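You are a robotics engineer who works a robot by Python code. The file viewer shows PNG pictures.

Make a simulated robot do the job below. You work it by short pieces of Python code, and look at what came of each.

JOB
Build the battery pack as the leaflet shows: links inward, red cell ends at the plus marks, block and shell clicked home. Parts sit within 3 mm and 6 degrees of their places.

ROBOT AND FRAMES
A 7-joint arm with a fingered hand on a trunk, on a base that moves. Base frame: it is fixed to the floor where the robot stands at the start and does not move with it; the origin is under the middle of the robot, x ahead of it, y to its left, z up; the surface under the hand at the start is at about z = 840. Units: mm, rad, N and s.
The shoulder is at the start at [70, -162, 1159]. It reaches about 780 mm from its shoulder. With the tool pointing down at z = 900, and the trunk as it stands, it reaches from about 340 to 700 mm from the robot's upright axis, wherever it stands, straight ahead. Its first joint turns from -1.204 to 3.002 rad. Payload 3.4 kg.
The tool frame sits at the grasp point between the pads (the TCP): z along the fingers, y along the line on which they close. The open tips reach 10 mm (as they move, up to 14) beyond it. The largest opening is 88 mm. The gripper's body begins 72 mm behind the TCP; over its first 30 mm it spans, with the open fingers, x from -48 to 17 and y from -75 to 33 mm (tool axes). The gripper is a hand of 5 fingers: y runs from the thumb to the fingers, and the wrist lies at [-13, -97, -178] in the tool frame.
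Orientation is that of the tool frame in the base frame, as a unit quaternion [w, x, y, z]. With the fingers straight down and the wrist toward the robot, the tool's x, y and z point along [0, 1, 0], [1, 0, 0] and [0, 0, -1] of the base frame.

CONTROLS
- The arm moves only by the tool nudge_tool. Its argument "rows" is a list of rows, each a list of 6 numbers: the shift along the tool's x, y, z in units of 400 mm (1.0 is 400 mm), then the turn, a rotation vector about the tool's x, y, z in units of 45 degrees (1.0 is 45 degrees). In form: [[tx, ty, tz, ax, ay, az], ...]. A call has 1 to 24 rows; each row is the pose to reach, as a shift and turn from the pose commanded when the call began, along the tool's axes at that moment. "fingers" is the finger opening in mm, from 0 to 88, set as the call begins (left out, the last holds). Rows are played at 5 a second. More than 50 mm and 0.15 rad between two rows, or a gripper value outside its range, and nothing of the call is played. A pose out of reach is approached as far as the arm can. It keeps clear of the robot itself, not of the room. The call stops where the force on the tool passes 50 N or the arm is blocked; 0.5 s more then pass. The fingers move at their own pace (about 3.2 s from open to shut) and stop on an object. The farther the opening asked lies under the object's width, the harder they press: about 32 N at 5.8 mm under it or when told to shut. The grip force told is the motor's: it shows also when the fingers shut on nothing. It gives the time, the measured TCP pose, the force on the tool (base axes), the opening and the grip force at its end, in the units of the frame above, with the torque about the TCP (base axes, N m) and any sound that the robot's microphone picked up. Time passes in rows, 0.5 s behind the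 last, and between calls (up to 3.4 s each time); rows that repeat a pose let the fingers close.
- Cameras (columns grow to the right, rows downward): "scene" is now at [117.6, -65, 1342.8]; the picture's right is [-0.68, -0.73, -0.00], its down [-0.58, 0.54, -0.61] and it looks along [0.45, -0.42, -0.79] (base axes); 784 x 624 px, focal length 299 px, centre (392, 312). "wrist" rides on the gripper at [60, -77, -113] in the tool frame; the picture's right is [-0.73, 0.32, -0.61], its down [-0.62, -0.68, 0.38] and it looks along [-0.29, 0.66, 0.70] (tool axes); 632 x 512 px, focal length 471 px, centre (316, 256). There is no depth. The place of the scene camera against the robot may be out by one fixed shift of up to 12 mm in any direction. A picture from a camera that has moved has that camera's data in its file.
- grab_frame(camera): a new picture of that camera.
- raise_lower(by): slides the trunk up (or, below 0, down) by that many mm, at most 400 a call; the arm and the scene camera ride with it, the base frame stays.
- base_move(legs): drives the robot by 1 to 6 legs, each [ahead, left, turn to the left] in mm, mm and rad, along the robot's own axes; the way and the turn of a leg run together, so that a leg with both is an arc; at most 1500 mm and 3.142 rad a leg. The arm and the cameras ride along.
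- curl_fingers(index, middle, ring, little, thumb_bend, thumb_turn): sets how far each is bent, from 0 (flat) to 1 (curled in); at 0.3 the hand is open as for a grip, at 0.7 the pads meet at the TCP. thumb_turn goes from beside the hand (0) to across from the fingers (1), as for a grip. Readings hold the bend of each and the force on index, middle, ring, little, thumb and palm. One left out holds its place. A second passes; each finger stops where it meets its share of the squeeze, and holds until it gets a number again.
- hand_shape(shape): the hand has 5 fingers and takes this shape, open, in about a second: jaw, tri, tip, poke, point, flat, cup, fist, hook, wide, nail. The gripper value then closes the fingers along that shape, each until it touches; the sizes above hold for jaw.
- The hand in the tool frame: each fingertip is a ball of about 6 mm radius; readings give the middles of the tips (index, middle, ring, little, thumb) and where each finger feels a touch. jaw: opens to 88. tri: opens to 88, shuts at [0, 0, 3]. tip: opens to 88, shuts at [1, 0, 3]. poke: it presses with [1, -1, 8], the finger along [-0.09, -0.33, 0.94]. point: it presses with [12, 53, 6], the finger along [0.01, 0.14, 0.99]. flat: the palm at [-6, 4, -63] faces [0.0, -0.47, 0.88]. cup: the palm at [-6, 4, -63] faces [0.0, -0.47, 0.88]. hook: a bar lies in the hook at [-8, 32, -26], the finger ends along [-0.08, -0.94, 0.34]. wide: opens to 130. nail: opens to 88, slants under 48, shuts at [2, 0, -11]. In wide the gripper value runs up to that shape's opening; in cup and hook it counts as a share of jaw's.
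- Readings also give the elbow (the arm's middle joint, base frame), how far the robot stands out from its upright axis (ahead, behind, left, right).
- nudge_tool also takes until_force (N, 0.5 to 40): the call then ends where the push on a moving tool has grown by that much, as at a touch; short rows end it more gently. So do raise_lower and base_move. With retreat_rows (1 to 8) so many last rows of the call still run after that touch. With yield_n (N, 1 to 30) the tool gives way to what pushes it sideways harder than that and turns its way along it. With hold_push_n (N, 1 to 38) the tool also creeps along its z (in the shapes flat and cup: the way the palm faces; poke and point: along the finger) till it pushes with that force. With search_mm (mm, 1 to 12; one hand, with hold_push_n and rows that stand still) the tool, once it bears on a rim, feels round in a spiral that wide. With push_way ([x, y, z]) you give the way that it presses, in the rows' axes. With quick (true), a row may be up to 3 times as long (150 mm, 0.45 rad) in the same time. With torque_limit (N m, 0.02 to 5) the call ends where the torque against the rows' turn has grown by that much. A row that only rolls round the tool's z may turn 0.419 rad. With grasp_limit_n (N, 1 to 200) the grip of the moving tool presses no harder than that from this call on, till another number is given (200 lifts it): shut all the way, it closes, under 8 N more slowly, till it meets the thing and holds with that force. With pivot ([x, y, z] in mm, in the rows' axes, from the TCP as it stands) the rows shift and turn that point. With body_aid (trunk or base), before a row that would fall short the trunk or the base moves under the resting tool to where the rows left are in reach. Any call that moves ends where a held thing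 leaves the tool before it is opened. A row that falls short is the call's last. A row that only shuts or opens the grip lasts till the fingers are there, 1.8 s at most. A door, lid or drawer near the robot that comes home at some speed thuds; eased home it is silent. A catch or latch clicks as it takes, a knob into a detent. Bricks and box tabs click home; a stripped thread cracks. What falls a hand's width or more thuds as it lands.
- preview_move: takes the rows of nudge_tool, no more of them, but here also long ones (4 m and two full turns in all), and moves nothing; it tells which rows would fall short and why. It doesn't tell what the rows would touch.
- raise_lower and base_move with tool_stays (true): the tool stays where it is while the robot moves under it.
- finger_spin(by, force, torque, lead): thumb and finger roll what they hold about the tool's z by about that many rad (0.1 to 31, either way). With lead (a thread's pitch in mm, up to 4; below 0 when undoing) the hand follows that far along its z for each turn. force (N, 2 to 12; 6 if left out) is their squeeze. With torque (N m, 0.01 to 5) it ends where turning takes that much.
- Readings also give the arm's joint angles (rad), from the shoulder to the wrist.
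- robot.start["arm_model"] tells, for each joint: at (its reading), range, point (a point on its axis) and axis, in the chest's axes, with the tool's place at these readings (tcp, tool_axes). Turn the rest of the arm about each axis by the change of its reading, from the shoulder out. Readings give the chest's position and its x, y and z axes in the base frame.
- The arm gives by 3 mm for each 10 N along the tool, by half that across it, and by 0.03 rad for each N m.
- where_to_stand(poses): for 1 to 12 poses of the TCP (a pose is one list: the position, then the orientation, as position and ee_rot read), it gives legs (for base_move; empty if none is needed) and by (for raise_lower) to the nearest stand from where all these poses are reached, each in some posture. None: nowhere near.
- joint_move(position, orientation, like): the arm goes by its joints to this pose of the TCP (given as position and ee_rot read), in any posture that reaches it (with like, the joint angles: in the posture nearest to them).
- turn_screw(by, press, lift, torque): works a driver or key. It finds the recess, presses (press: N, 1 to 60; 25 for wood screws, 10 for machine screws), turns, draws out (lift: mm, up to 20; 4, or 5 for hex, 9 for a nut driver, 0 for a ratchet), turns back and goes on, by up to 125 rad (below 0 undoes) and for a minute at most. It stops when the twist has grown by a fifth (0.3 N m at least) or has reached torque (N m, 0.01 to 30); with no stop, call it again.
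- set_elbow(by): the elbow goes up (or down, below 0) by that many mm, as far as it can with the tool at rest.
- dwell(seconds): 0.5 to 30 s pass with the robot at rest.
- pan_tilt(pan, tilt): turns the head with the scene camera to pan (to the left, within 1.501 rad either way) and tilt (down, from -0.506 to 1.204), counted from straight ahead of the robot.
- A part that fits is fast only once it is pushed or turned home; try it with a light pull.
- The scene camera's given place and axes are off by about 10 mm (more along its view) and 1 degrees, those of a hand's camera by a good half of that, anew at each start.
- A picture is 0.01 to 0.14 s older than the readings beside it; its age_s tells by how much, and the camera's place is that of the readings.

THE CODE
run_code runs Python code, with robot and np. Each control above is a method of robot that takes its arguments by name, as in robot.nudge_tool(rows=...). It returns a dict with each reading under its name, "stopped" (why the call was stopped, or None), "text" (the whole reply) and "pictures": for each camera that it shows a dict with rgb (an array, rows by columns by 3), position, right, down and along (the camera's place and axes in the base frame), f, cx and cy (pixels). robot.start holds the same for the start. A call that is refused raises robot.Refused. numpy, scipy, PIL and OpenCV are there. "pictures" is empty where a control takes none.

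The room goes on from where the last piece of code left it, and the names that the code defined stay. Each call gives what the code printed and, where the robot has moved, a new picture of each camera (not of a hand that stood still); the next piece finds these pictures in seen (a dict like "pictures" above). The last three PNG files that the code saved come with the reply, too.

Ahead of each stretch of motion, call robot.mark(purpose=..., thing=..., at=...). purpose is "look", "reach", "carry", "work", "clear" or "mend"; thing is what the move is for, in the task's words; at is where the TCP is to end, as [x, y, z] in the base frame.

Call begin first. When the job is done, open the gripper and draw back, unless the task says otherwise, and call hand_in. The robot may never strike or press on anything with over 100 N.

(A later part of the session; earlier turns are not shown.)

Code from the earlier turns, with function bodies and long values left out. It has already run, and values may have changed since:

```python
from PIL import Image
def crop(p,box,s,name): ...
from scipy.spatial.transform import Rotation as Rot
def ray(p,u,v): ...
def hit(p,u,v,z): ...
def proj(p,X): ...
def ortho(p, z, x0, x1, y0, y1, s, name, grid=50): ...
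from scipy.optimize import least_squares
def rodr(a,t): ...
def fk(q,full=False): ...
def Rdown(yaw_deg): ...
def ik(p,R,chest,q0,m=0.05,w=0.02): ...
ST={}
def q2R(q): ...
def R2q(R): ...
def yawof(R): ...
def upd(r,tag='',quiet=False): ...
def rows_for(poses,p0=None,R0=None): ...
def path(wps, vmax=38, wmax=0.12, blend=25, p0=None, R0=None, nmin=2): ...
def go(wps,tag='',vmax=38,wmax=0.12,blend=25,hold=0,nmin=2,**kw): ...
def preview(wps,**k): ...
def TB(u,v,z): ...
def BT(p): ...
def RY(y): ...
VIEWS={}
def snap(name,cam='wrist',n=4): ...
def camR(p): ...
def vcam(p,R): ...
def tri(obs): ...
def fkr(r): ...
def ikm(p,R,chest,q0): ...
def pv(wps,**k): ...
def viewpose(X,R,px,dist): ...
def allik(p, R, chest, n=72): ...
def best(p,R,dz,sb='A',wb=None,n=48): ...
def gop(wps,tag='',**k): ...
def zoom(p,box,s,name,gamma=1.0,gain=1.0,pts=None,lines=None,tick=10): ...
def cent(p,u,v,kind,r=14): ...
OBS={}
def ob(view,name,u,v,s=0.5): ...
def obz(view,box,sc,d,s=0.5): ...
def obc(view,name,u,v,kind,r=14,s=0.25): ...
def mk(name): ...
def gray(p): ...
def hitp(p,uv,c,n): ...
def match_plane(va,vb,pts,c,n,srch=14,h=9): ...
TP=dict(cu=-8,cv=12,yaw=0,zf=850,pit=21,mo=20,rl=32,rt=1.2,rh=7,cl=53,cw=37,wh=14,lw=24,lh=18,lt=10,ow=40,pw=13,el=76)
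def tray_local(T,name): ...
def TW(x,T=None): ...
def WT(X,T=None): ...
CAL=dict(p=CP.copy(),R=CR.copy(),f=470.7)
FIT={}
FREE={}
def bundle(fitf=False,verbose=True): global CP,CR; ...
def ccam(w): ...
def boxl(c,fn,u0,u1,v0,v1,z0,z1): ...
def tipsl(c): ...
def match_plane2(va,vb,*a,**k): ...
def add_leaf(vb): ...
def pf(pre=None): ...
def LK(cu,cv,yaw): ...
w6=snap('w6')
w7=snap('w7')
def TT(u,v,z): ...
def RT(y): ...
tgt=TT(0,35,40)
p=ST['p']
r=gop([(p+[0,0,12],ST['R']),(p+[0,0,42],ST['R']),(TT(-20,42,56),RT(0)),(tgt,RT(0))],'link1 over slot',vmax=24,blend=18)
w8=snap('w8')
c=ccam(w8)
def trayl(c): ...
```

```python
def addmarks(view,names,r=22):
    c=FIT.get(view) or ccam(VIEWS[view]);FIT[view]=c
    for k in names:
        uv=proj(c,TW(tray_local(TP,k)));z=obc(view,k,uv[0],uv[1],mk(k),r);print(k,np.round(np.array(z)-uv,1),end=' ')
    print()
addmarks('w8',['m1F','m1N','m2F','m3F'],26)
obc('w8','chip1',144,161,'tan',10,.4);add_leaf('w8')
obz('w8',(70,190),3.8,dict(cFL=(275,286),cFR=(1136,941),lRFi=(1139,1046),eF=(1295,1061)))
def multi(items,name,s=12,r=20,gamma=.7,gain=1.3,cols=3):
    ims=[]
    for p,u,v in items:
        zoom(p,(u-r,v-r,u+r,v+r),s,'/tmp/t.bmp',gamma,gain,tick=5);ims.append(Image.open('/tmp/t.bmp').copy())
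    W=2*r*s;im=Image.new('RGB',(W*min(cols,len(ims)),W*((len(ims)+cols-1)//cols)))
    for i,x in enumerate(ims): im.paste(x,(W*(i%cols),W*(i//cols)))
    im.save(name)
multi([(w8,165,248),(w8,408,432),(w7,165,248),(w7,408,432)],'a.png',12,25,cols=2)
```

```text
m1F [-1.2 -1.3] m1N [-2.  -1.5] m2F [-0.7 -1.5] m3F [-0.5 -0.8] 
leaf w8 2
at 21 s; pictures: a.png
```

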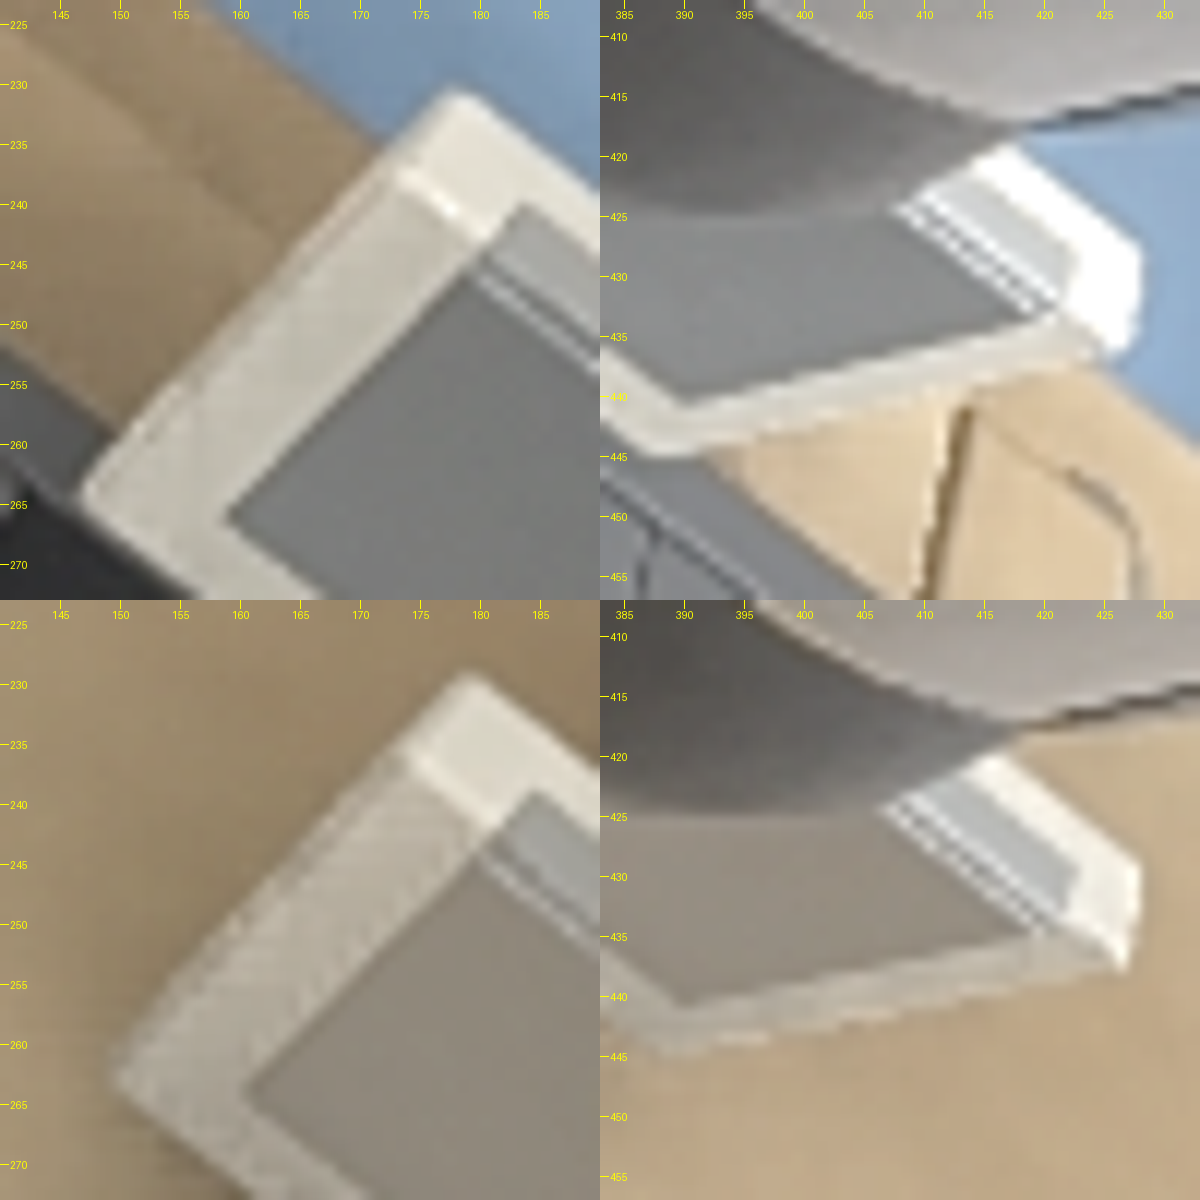

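```python
def Z(box,s,d): return {k:(box[0]+x/s,box[1]+y/s) for k,(x,y) in d.items()}
k8={**Z((140,223),12,dict(LF=(458,82),LN=(388,168),LB=(72,495),PLB=(225,518),PLT=(467,268))),**Z((333,407),12,dict(RF=(1146,248),RN=(1130,355),RB=(660,462),PRB=(688,405),PRT=(1040,317)))}
k7={**Z((140,173),12,dict(LF=(468,664),LN=(396,752),LB=(105,1078),PLB=(243,1092),PLT=(478,858))),**Z((333,357),12,dict(RF=(1146,864),RN=(1128,972),RB=(665,1062),PRB=(686,1010),PRT=(1037,932)))}
bundle(verbose=False)
def toolcam(): return dict(position=CAL['p'],right=CAL['R'][:,0],down=CAL['R'][:,1],along=CAL['R'][:,2],f=CAL['f'],cx=316,cy=256)
def linkpts(D):
    L,t,h,pl,pb,pt=D # tool-like axes: +x left end, +y away from plates, +z down, origin top centre
    return dict(LF=(L/2,t/2,0),LN=(L/2,-t/2,0),LB=(L/2,-t/2,h),RF=(-L/2,t/2,0),RN=(-L/2,-t/2,0),RB=(-L/2,-t/2,h),PLB=(pl,-t/2-.1,pb),PLT=(pl,-t/2-.1,pt),PRB=(-pl,-t/2-.1,pb),PRT=(-pl,-t/2-.1,pt))
def linkres(x,D,k,yc=-0.6,zc=2.5):
    R=Rot.from_rotvec(x[3:6]).as_matrix();M=linkpts(D);tc=toolcam()
    r=[(proj(tc,x[:3]+R@np.array(M[n]))-k[n])/.4 for n in k]
    r.append([((np.array([0,yc,zc])-x[:3])@R[:,1])/.25])
    return np.concatenate(r)
s=least_squares(lambda x:np.r_[linkres(x[:6],x[12:],k7),linkres(x[6:12],x[12:],k8)],np.r_[np.zeros(12),104,3,18,48,15,1])
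print(np.round(s.x[:3],2),np.degrees(s.x[3:6]).round(2),np.round(s.x[6:9],2),np.degrees(s.x[9:12]).round(2),s.x[12:].round(2),2*s.cost)
LD=s.x[12:].copy();LX=s.x[6:12].copy()
def linkrep(c,x):
    R=Rot.from_rotvec(x[3:6]).as_matrix()
    out=[WT(c['tp']+c['tR']@(x[:3]+R@np.array(q))) for q in[(LD[0]/2,0,LD[2]),(-LD[0]/2,0,LD[2]),(LD[0]/2,0,0),(-LD[0]/2,0,0)]]
    print('link bottom ends',np.round(out[:2],2).tolist(),'top ends',np.round(out[2:],2).tolist(),'tcp',WT(c['tp']).round(2));return np.array(out)
o=linkrep(FIT['w8'],LX)
```

```text
cost 128 n 335 mount [-3.35  2.38  4.68  4.46 -9.24 -7.14 -0.  ] sd [0.67 0.99 1.09 1.47 1.21 2.58 0.01]
{'cu': '-3.64±0.51', 'cv': '12.93±0.89', 'yaw': '0.30±0.14', 'zf': '857.01±0.92', 'pit': '21.61±0.05', 'mo': '20.39±0.05', 'rl': '32.81±0.09', 'rt': '1.13±0.05', 'rh': '8.73±0.12', 'cl': '52.67±0.14', 'cw': '37.00±0.11', 'wh': '13.77±0.13', 'lw': '25.80±0.10', 'lh': '18.27±0.16', 'lt': '9.60±0.12', 'ow': '40.07±0.22', 'pw': '15.43±0.20', 'el': '76.95±0.22'}
[-1.23 -0.36  0.04] [ 2.53 -0.9   0.54] [-1.2  -0.54 -0.21] [ 4.12 -0.56 -0.2 ] [103.91   3.27  17.76  49.22  14.34   0.93] 13.250460286445938
link bottom ends [[-52.08, 33.18, 24.8], [51.82, 33.61, 26.33]] top ends [[-52.34, 34.53, 42.5], [51.55, 34.96, 44.04]] tcp [-1.6  35.29 43.06]
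at 21 s; pictures: none, as the robot has not moved
```

```python
def Rx(d): return rodr(np.array([1.,0,0]),np.radians(d))
def Ry_(d): return rodr(np.array([0,1.,0]),np.radians(d))
def Rz(d): return rodr(np.array([0,0,1.]),np.radians(d))
def locate(view,names,r=26,extra=None):
    # camera pose from marks + readings, tray and mount held fixed
    w=VIEWS[view];c0_=ccam(w);FIT[view]=c0_
    if names: addmarks(view,names,r)
    ks=[k for k in OBS[view] if tray_local(TP,k) is not None or k in FREE]
    X=np.array([FREE[k] if k in FREE else TW(tray_local(TP,k)) for k in ks]);o=np.array([OBS[view][k] for k in ks])
    def mkc(x):
        tR=Rot.from_rotvec(x[3:]/1000).as_matrix()@c0_['tR'];tp=c0_['tp']+x[:3];M=tR@CAL['R']
        return dict(c0_,position=tp+tR@CAL['p'],right=M[:,0],down=M[:,1],along=M[:,2],tp=tp,tR=tR)
    s=least_squares(lambda x:np.r_[x[:3]/.45,x[3:]/2,((proj(mkc(x),X)-o[:,:2])/o[:,2:]).ravel()],np.zeros(6),loss='soft_l1',f_scale=2)
    c=FIT[view]=mkc(s.x);print('locate',view,s.x.round(2),'res',np.abs(proj(c,X)-o[:,:2]).max().round(2),'tcp',WT(c['tp']).round(2))
    return c
def use(c): ST['p']=c['tp'].copy();ST['R']=c['tR'].copy()
use(FIT['w8'])
RL=RT(-0.1)@Rx(-3.2)
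robot.mark(purpose='carry',thing='first link into the far slot',at=list(TT(-1.5,35.4,24)))
r=go([(TT(-1.4,35.1,33.5),RL)],'link1 lower',vmax=5,hold=1)
w9=snap('w9');c=locate('w9',['m1F','m2F','m3F'],28);o=linkrep(c,LX)
def linkl(c,x):
    R=Rot.from_rotvec(x[3:6]).as_matrix()
    return [dict(c=(255,0,255,150),l=l) for l in boxl(c,lambda a,b,d:c['tp']+c['tR']@(x[:3]+R@np.array([a,b,d])),-LD[0]/2,LD[0]/2,-LD[1]/2,LD[1]/2,0,LD[2])]
zoom(c,(70,190,450,512),3.8,'a.png',0.7,1.3,lines=trayl(c)+linkl(c,LX))
```

```text
#12 link1 lower t=22.4 p [424.6, -357.2, 889.8] yaw 0.4 zax [ 0.055 -0.015 -0.998] F [-0.3, 0.1, -0.3] M [0.01, 0.0, 0.04] w 0.0 gf 14.1 ff [6.6, 6.6, 0.0, 0.0, 13.1, 0.1] q [1.15, 1.251, -2.019, 1.848, 0.103, -0.775, 1.881] chest 1310.6 STOP: None
    {'touch': [[7.1, 1.0, 3.8], [-7.4, 1.1, 2.8], None, None, [0.7, -2.0, 2.4]], "joints allow a turn about the tool's z of": [1.92, -5.76]}
m1F [-0.   3.5] m2F [0.2 2.9] m3F [0.3 3.2] 
locate w9 [ 0.88  0.31  0.14  0.51 -0.48 -0.72] res 0.31 tcp [-3.04 34.96 33.05]
link bottom ends [[-53.67, 33.88, 15.12], [50.23, 34.41, 15.81]] top ends [[-53.79, 34.15, 32.88], [50.11, 34.68, 33.57]] tcp [-3.04 34.96 33.05]
at 22 s; pictures: scene, wrist, a.png
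```

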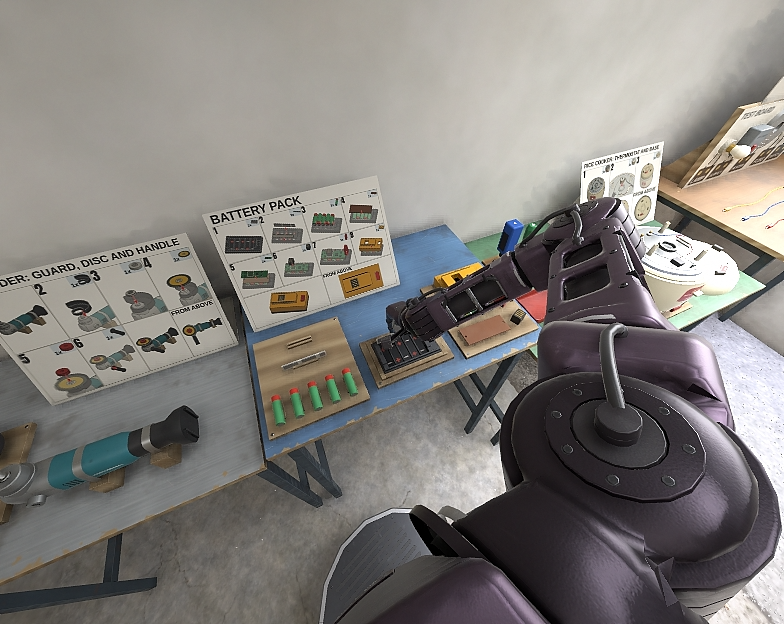

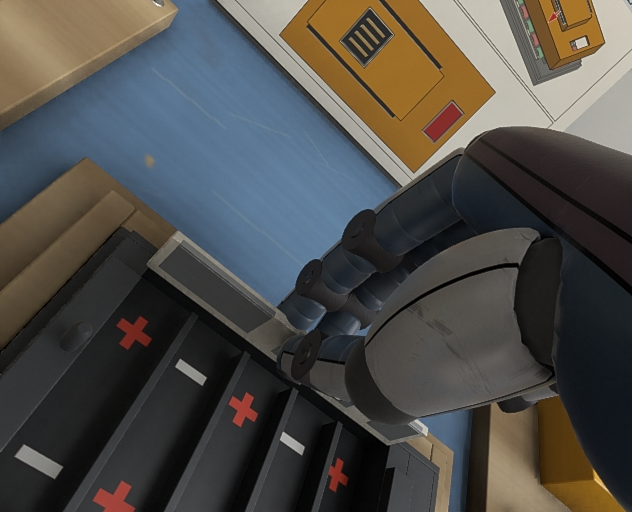

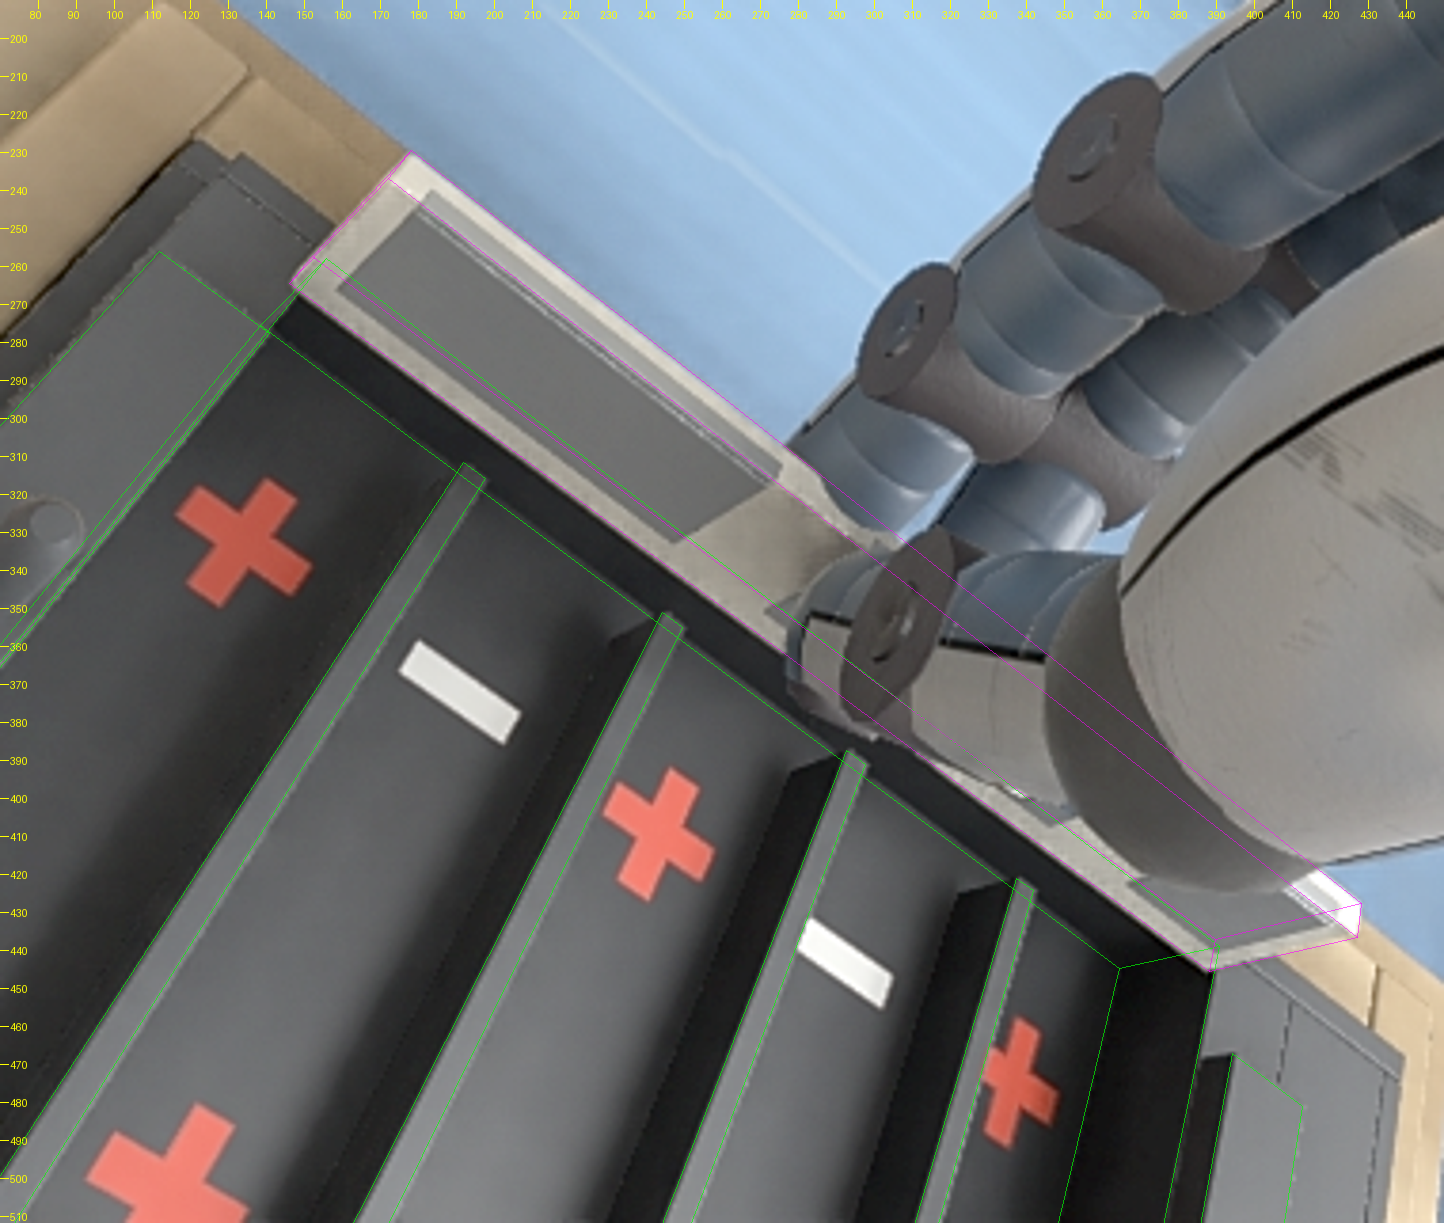

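```python
def DV(du,dv,dz): return TT(du,dv,dz)-TT(0,0,0)
def rel(du,dv,dz,tag='',dR=None,**k):
    k.setdefault('nmin',1)
    return go([(ST['p']+DV(du,dv,dz),ST['R'] if dR is None else dR@ST['R'])],tag,**k)
r=rel(1.7,0.6,0,'shift',dR=Rz(-0.2))
w10=snap('w10');c=locate('w10',['m1F','m2F','m3F'],28);o=linkrep(c,LX)
eu,ev=o[:2,0].mean(),o[:2,1].mean()-34.9
print(eu,ev)
if abs(eu)<.55 and -1.2<ev<.4:
    r=rel(-eu*.5,-ev,-10,'down',vmax=2,until_force=2.5);print(r['fingertips'])
    w11=snap('w11');c=locate('w11',['m1F','m2F','m3F'],28);o=linkrep(c,LX)
zoom(c,(70,190,450,512),3.8,'a.png',0.7,1.3,lines=trayl(c)+linkl(c,LX))
```

```text
#13 shift t=23.0 p [425.5, -356.7, 888.8] yaw -0.1 zax [ 0.055 -0.015 -0.998] F [-0.2, 0.6, -0.3] M [-0.02, -0.02, 0.0] w 0.0 gf 14.2 ff [6.5, 6.7, 0.0, 0.0, 13.1, 0.1] q [1.148, 1.251, -2.018, 1.845, 0.105, -0.777, 1.888] chest 1310.6 STOP: None
    {'touch': [[6.4, 1.3, 2.9], [-7.1, 1.6, 3.1], None, None, [1.0, -2.1, 3.3]], "joints allow a turn about the tool's z of": [1.92, -5.76]}
m1F [-1.   0.8] m2F [-1.1  0. ] m3F [-1.4  0.3] 
locate w10 [-0.02 -0.1   0.62  0.03  0.14 -0.17] res 0.33 tcp [-1.77 35.3  32.17]
link bottom ends [[-52.42, 34.7, 14.3], [51.48, 34.21, 14.87]] top ends [[-52.52, 34.99, 32.06], [51.38, 34.49, 32.63]] tcp [-1.77 35.3  32.17]
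-0.4710770925743617 -0.44306190331041506
#14 down t=24.6 p [426.3, -359.2, 879.6] yaw -0.1 zax [ 0.055 -0.015 -0.998] F [-0.3, -0.7, 0.0] M [0.0, 0.0, 0.0] w 0.0 gf 13.8 ff [6.6, 6.9, 0.0, 0.0, 13.4, 0.1] q [1.121, 1.23, -2.012, 1.806, 0.082, -0.759, 1.913] chest 1310.6 STOP: None
    {'touch': [[7.2, 0.8, 2.6], [-6.8, 0.9, 2.9], None, None, [0.2, -2.0, 3.6]], "joints allow a turn about the tool's z of": [1.92, -5.76]}
[[6.3, 5.3, 2.4], [-7.0, 4.9, 3.5], [-21.3, -3.8, -55.5], [-30.6, -5.3, -59.5], [0.0, -6.6, 1.5]]
m1F [-0.4  1.7] m2F [-0.3  1.1] m3F [-0.3  1.6] 
locate w11 [ 0.39  0.06  0.16  0.2  -0.17 -0.15] res 0.39 tcp [-0.38 36.47 22.84]
link bottom ends [[-51.03, 35.89, 4.95], [52.87, 35.37, 5.56]] top ends [[-51.14, 36.16, 22.71], [52.76, 35.65, 23.32]] tcp [-0.38 36.47 22.84]
at 25 s; pictures: scene, wrist, a.png
```

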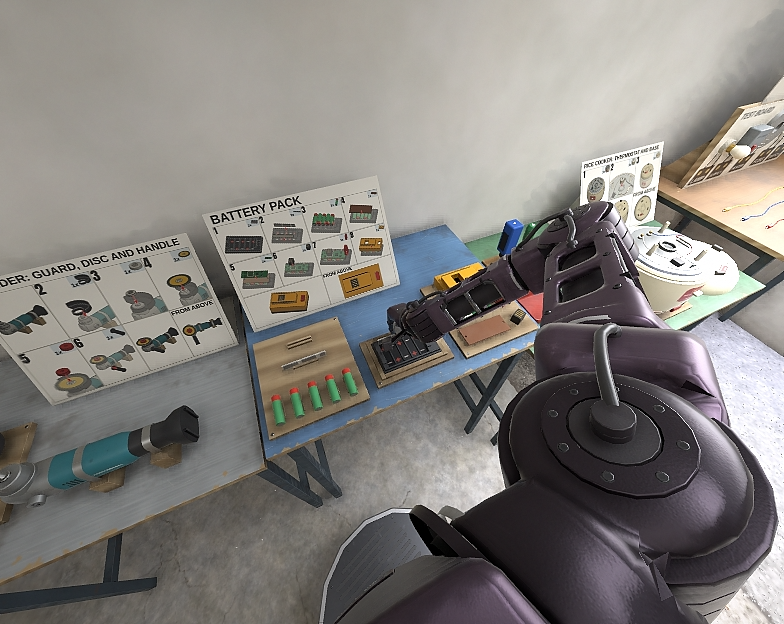

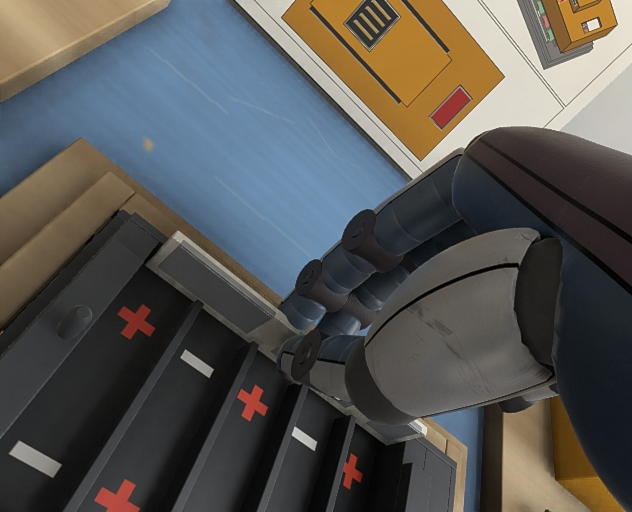

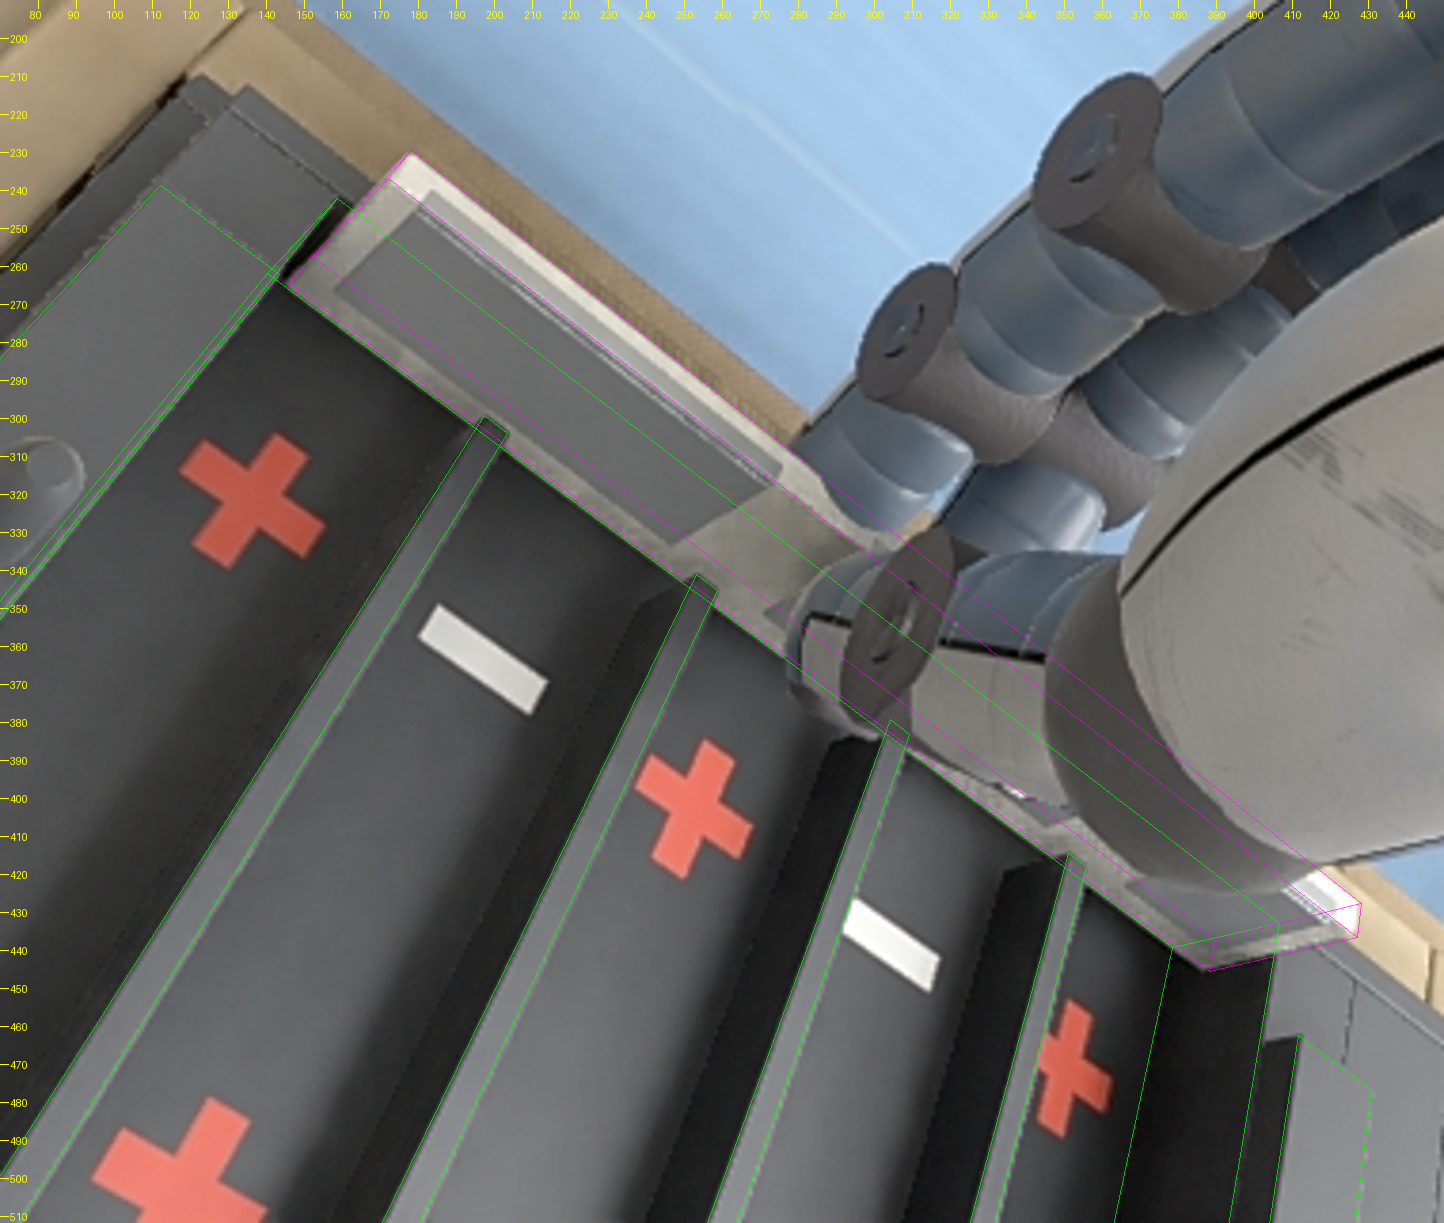

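```python
robot.mark(purpose='clear',thing='first link',at=list(ST['p']))
r=rel(-0.6,-0.5,0,'release',fingers=24,hold=1)
w12=snap('w12');c=locate('w12',['m1F','m2F'],28)
zoom(c,(70,190,450,512),3.8,'a.png',0.7,1.3,lines=boxl(c,TT,-52,52,33.3,36.5,0,17.8))
```

```text
#15 release t=26.2 p [424.6, -359.6, 879.2] yaw -0.1 zax [ 0.055 -0.015 -0.998] F [0.3, 0.5, -0.1] M [-0.02, -0.02, 0.0] w 23.3 gf 0.0 ff [0.0, 0.0, 0.1, 0.0, 0.0, 0.0] q [1.117, 1.229, -2.011, 1.808, 0.079, -0.763, 1.916] chest 1310.6 STOP: None
    {"joints allow a turn about the tool's z of": [1.92, -5.76]}
m1F [2.5 3.2] m2F [2.6 2.6] 
locate w12 [ 0.56  0.9  -0.01  0.71 -0.36 -1.3 ] res 0.21 tcp [-1.26 35.78 22.35]
at 26 s; pictures: scene, wrist, a.png
```

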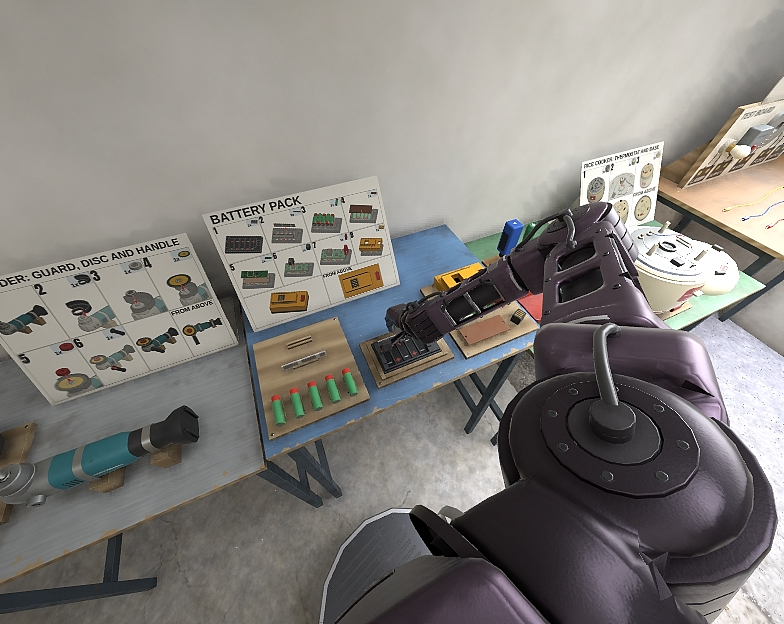

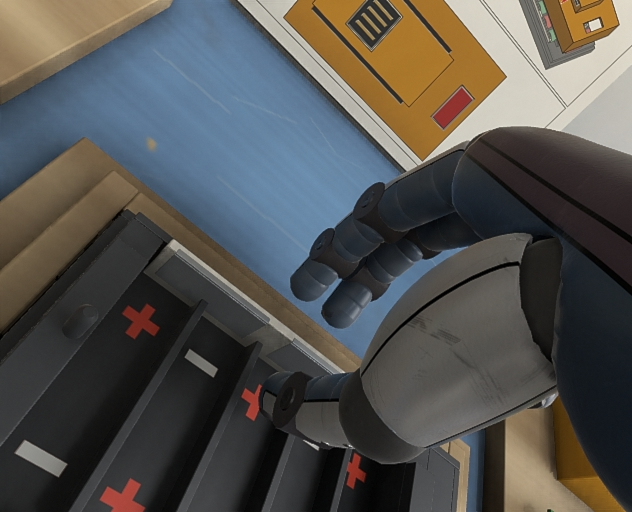

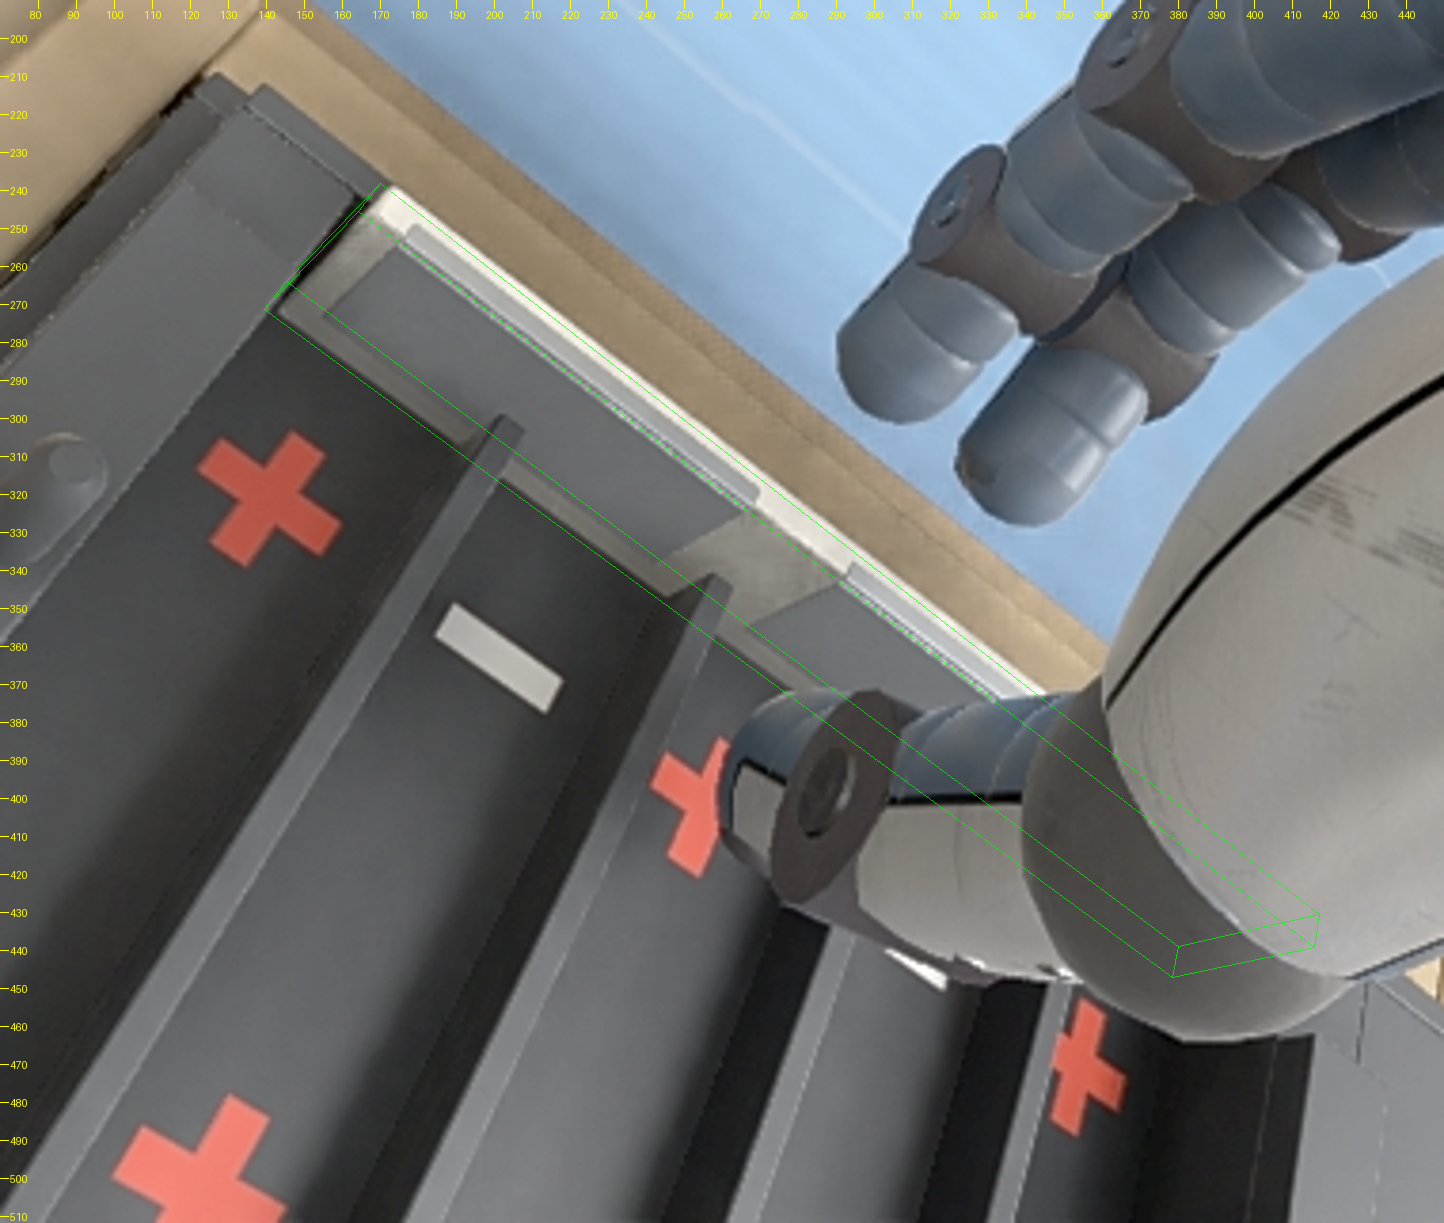

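```python
for n,uv,uv1 in(('w5',(22,389),(142.75,246.75)),('w6',(26,415),(184.3,221.5)),('w7',(10,429),(179,228.3))):
    c=FIT.get(n) or ccam(VIEWS[n]);print(BT(hit(c,*uv,871.3)).round(1),BT(hit(c,*uv1,871.3)).round(1))
print(BT(hit(FIT['w0'],562/7,290+1128/7,871.3)).round(1),BT(hit(FIT['w0'],1012/7,290+768/7,871.3)).round(1));pf()
use(FIT['w12'])
tgt=TB(-229.3,76.8,892)
robot.mark(purpose='reach',thing='second link',at=list(TB(-229.3,76.8,871)))
r=gop([(ST['p']+[0,0,36],RY(0)),(TB(-215,76.8,912),RY(0.4)),(tgt,RY(0.4))],'over link2',vmax=30,blend=20)
w13=snap('w13');c=ccam(w13);print(BT(c['tp']))
zoom(c,(70,190,450,512),3.8,'a.png',0.7,1.3,lines=boxl(c,LK(-229.3,76.8,.45),-51.95,51.95,-1.6,1.6,853.5,871.3))
```

```text
[-282.3   78.2  871.3] [-282.4  138.5  871.3]
[-281.5   78.5  871.3] [-281.7  137.9  871.3]
[-281.3   78.1  871.3] [-281.3  138.5  871.3]
[-178.7   79.2  871.3] [-178.9  139.   871.3]
{'chip1': [-81.6, 105.1, 840.7], 'bLc': [-121.3, 181.9, 852.7], 'K1RF': [-178.9, 138.8, 871.6], 'K1RN': [-178.7, 136.2, 871.3], 'K1LF': [-282.4, 138.2, 871.9], 'K1LN': [-282.5, 135.3, 871.3], 'K1LB': [-282.4, 135.4, 853.9], 'K1rail': [-260.3, 130.7, 849.5], 'K1rail2': [-260.3, 133.2, 861.5]}
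#16 over link2 t=29.1 p [527.5, -155.3, 890.7] yaw 0.3 zax [ 0.001 -0.004 -1.   ] F [-0.3, 0.4, -0.3] M [0.06, 0.03, 0.01] w 23.3 gf 0.2 ff [0.0, 0.0, 0.0, 0.0, 0.0, 0.0] q [1.239, 0.625, -1.962, 1.62, 0.478, -1.094, 1.861] chest 1310.2 STOP: None
    {"joints allow a turn about the tool's z of": [1.571, -1.222]}
[-230.30699023   76.84593081  890.13434581]
at 29 s; pictures: scene, wrist, a.png
```

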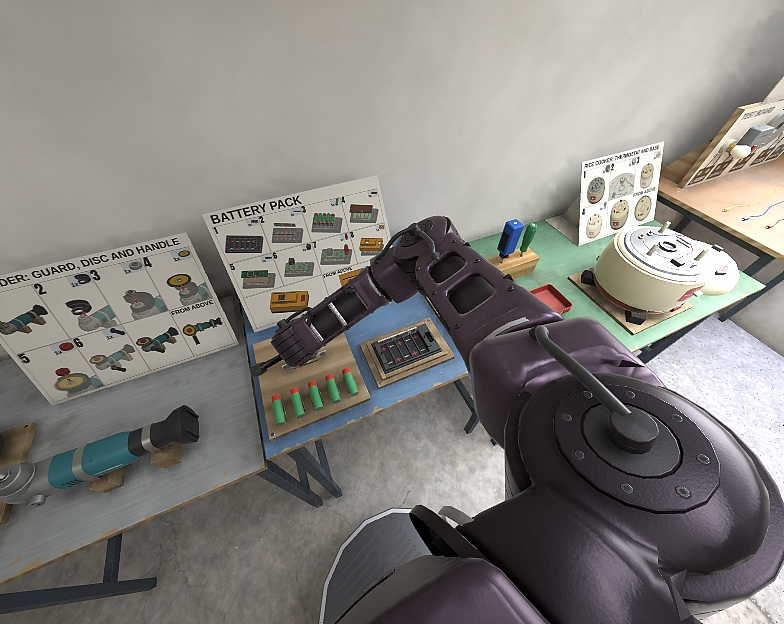

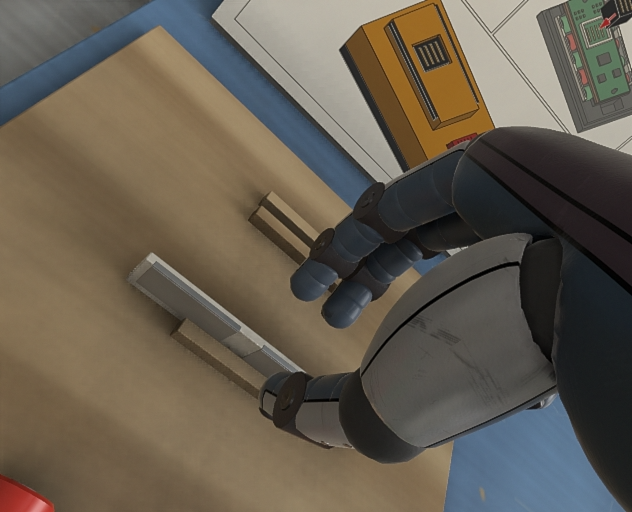

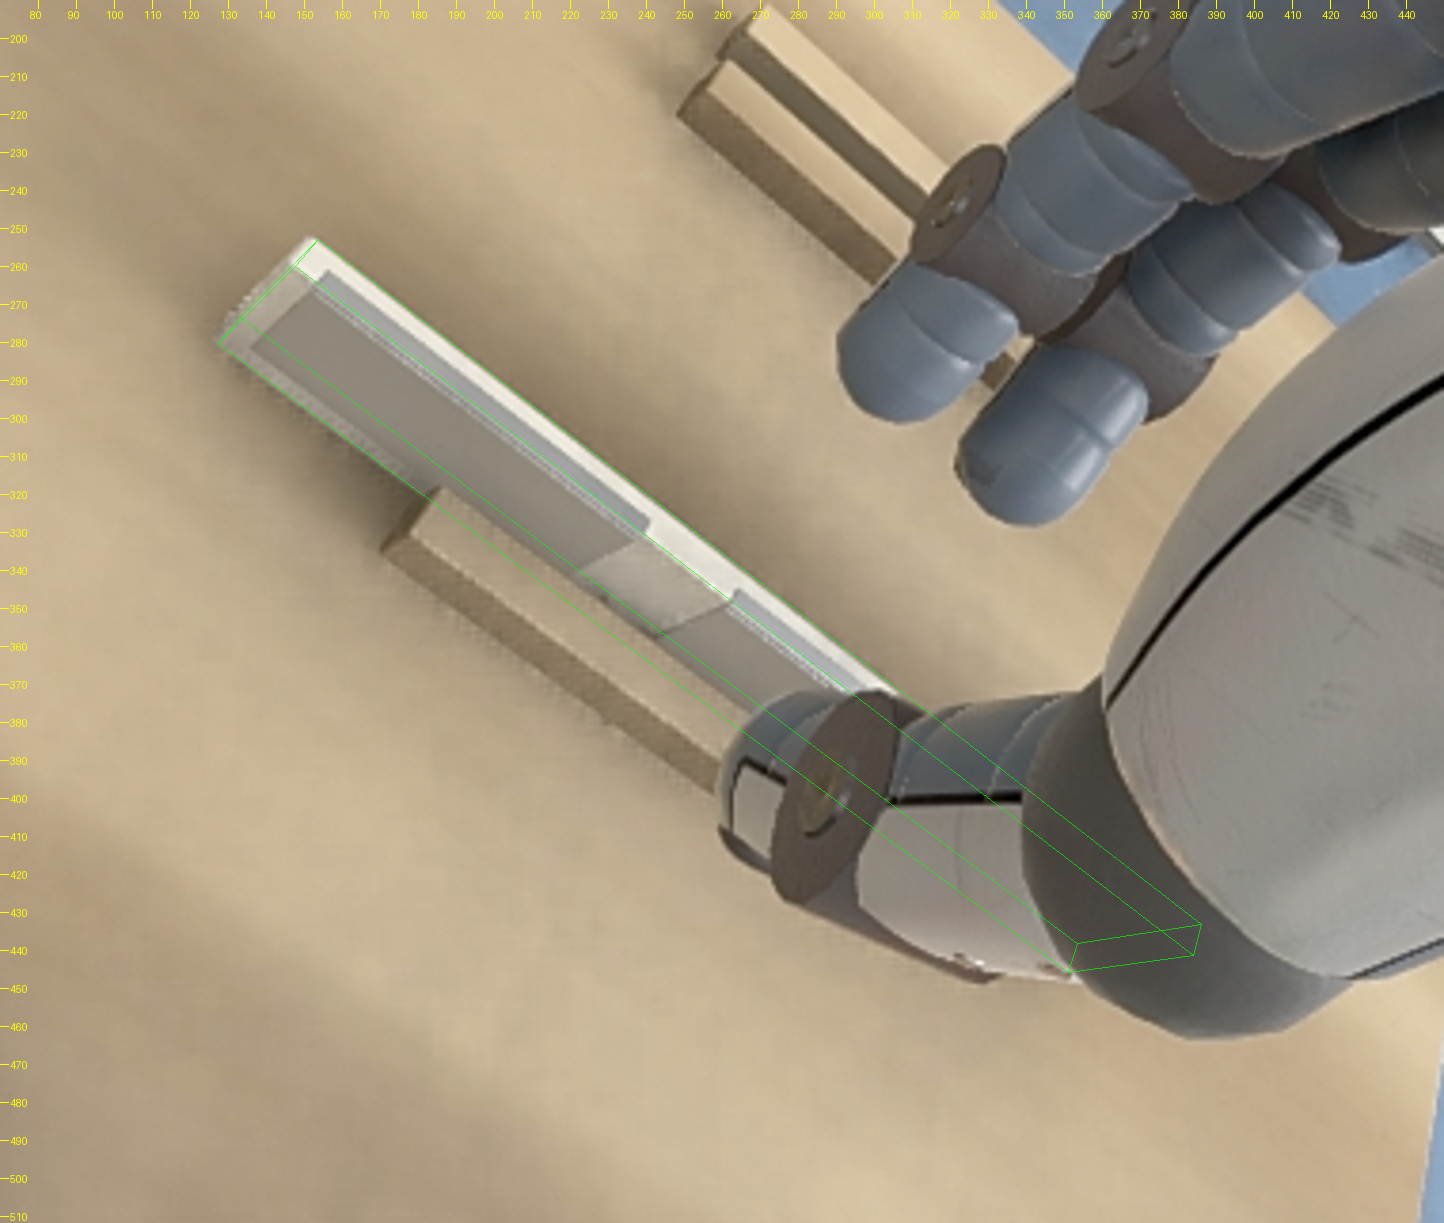

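```python
use(ccam(w13))
tgt=TB(-229.8,77.3,871.2)
robot.mark(purpose='reach',thing='second link',at=list(tgt))
r=gop([(tgt,RY(0.4))],'at link2',vmax=9)
r=rel(0,0,0,'grip',fingers=0,grasp_limit_n=14,hold=1);print(r['fingertips'],BT(ST['p']))
w14=snap('w14');c=ccam(w14)
p=ST['p']
wps=[(p+[0,0,12],ST['R']),(p+[0,0,40],ST['R']),(TB(-120,30,935),RY(90)),(TT(0,-38,62),RT(179)),(TT(0,-35.5,40),RT(180)@Rx(-3))]
print(pv(wps,vmax=26,wmax=.14),len(path(wps,26,.14)))
zoom(c,(70,190,450,512),3.8,'a.png',0.7,1.3,lines=linkl(c,LX))
```

```text
#17 at link2 t=30.9 p [528.5, -157.1, 872.4] yaw 0.4 zax [ 0.006  0.002 -1.   ] F [0.4, -0.7, 0.5] M [0.03, -0.01, 0.02] w 23.3 gf 0.0 ff [0.0, 0.0, 0.1, 0.0, 0.0, 0.0] q [1.192, 0.613, -1.957, 1.573, 0.436, -1.061, 1.878] chest 1310.2 STOP: None
    {"joints allow a turn about the tool's z of": [1.571, -2.269]}
#18 grip t=33.0 p [527.6, -157.7, 872.8] yaw 0.3 zax [ 0.006  0.002 -1.   ] F [2.3, -1.2, -0.4] M [0.01, -0.01, -0.06] w 0.1 gf 13.8 ff [9.7, 5.3, 0.1, 0.0, 13.0, 0.0] q [1.192, 0.613, -1.957, 1.571, 0.436, -1.061, 1.878] chest 1310.2 STOP: None
    {'mean force': [0.42, -0.37, 0.38], 'touch': [[8.3, 1.0, 4.3], [-8.1, 0.8, 3.3], None, None, [-0.2, -2.6, 1.6]], "joints allow a turn about the tool's z of": [1.571, -2.269]}
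[[7.3, 4.4, 4.1], [-8.9, 5.0, 3.4], [-21.0, -6.5, -52.3], [-30.5, -6.4, -56.7], [-0.2, -7.2, 1.8]] [-228.37954041   77.82952861  872.8       ]
every row is in reach 27
at 33 s; pictures: scene, wrist, a.png
```

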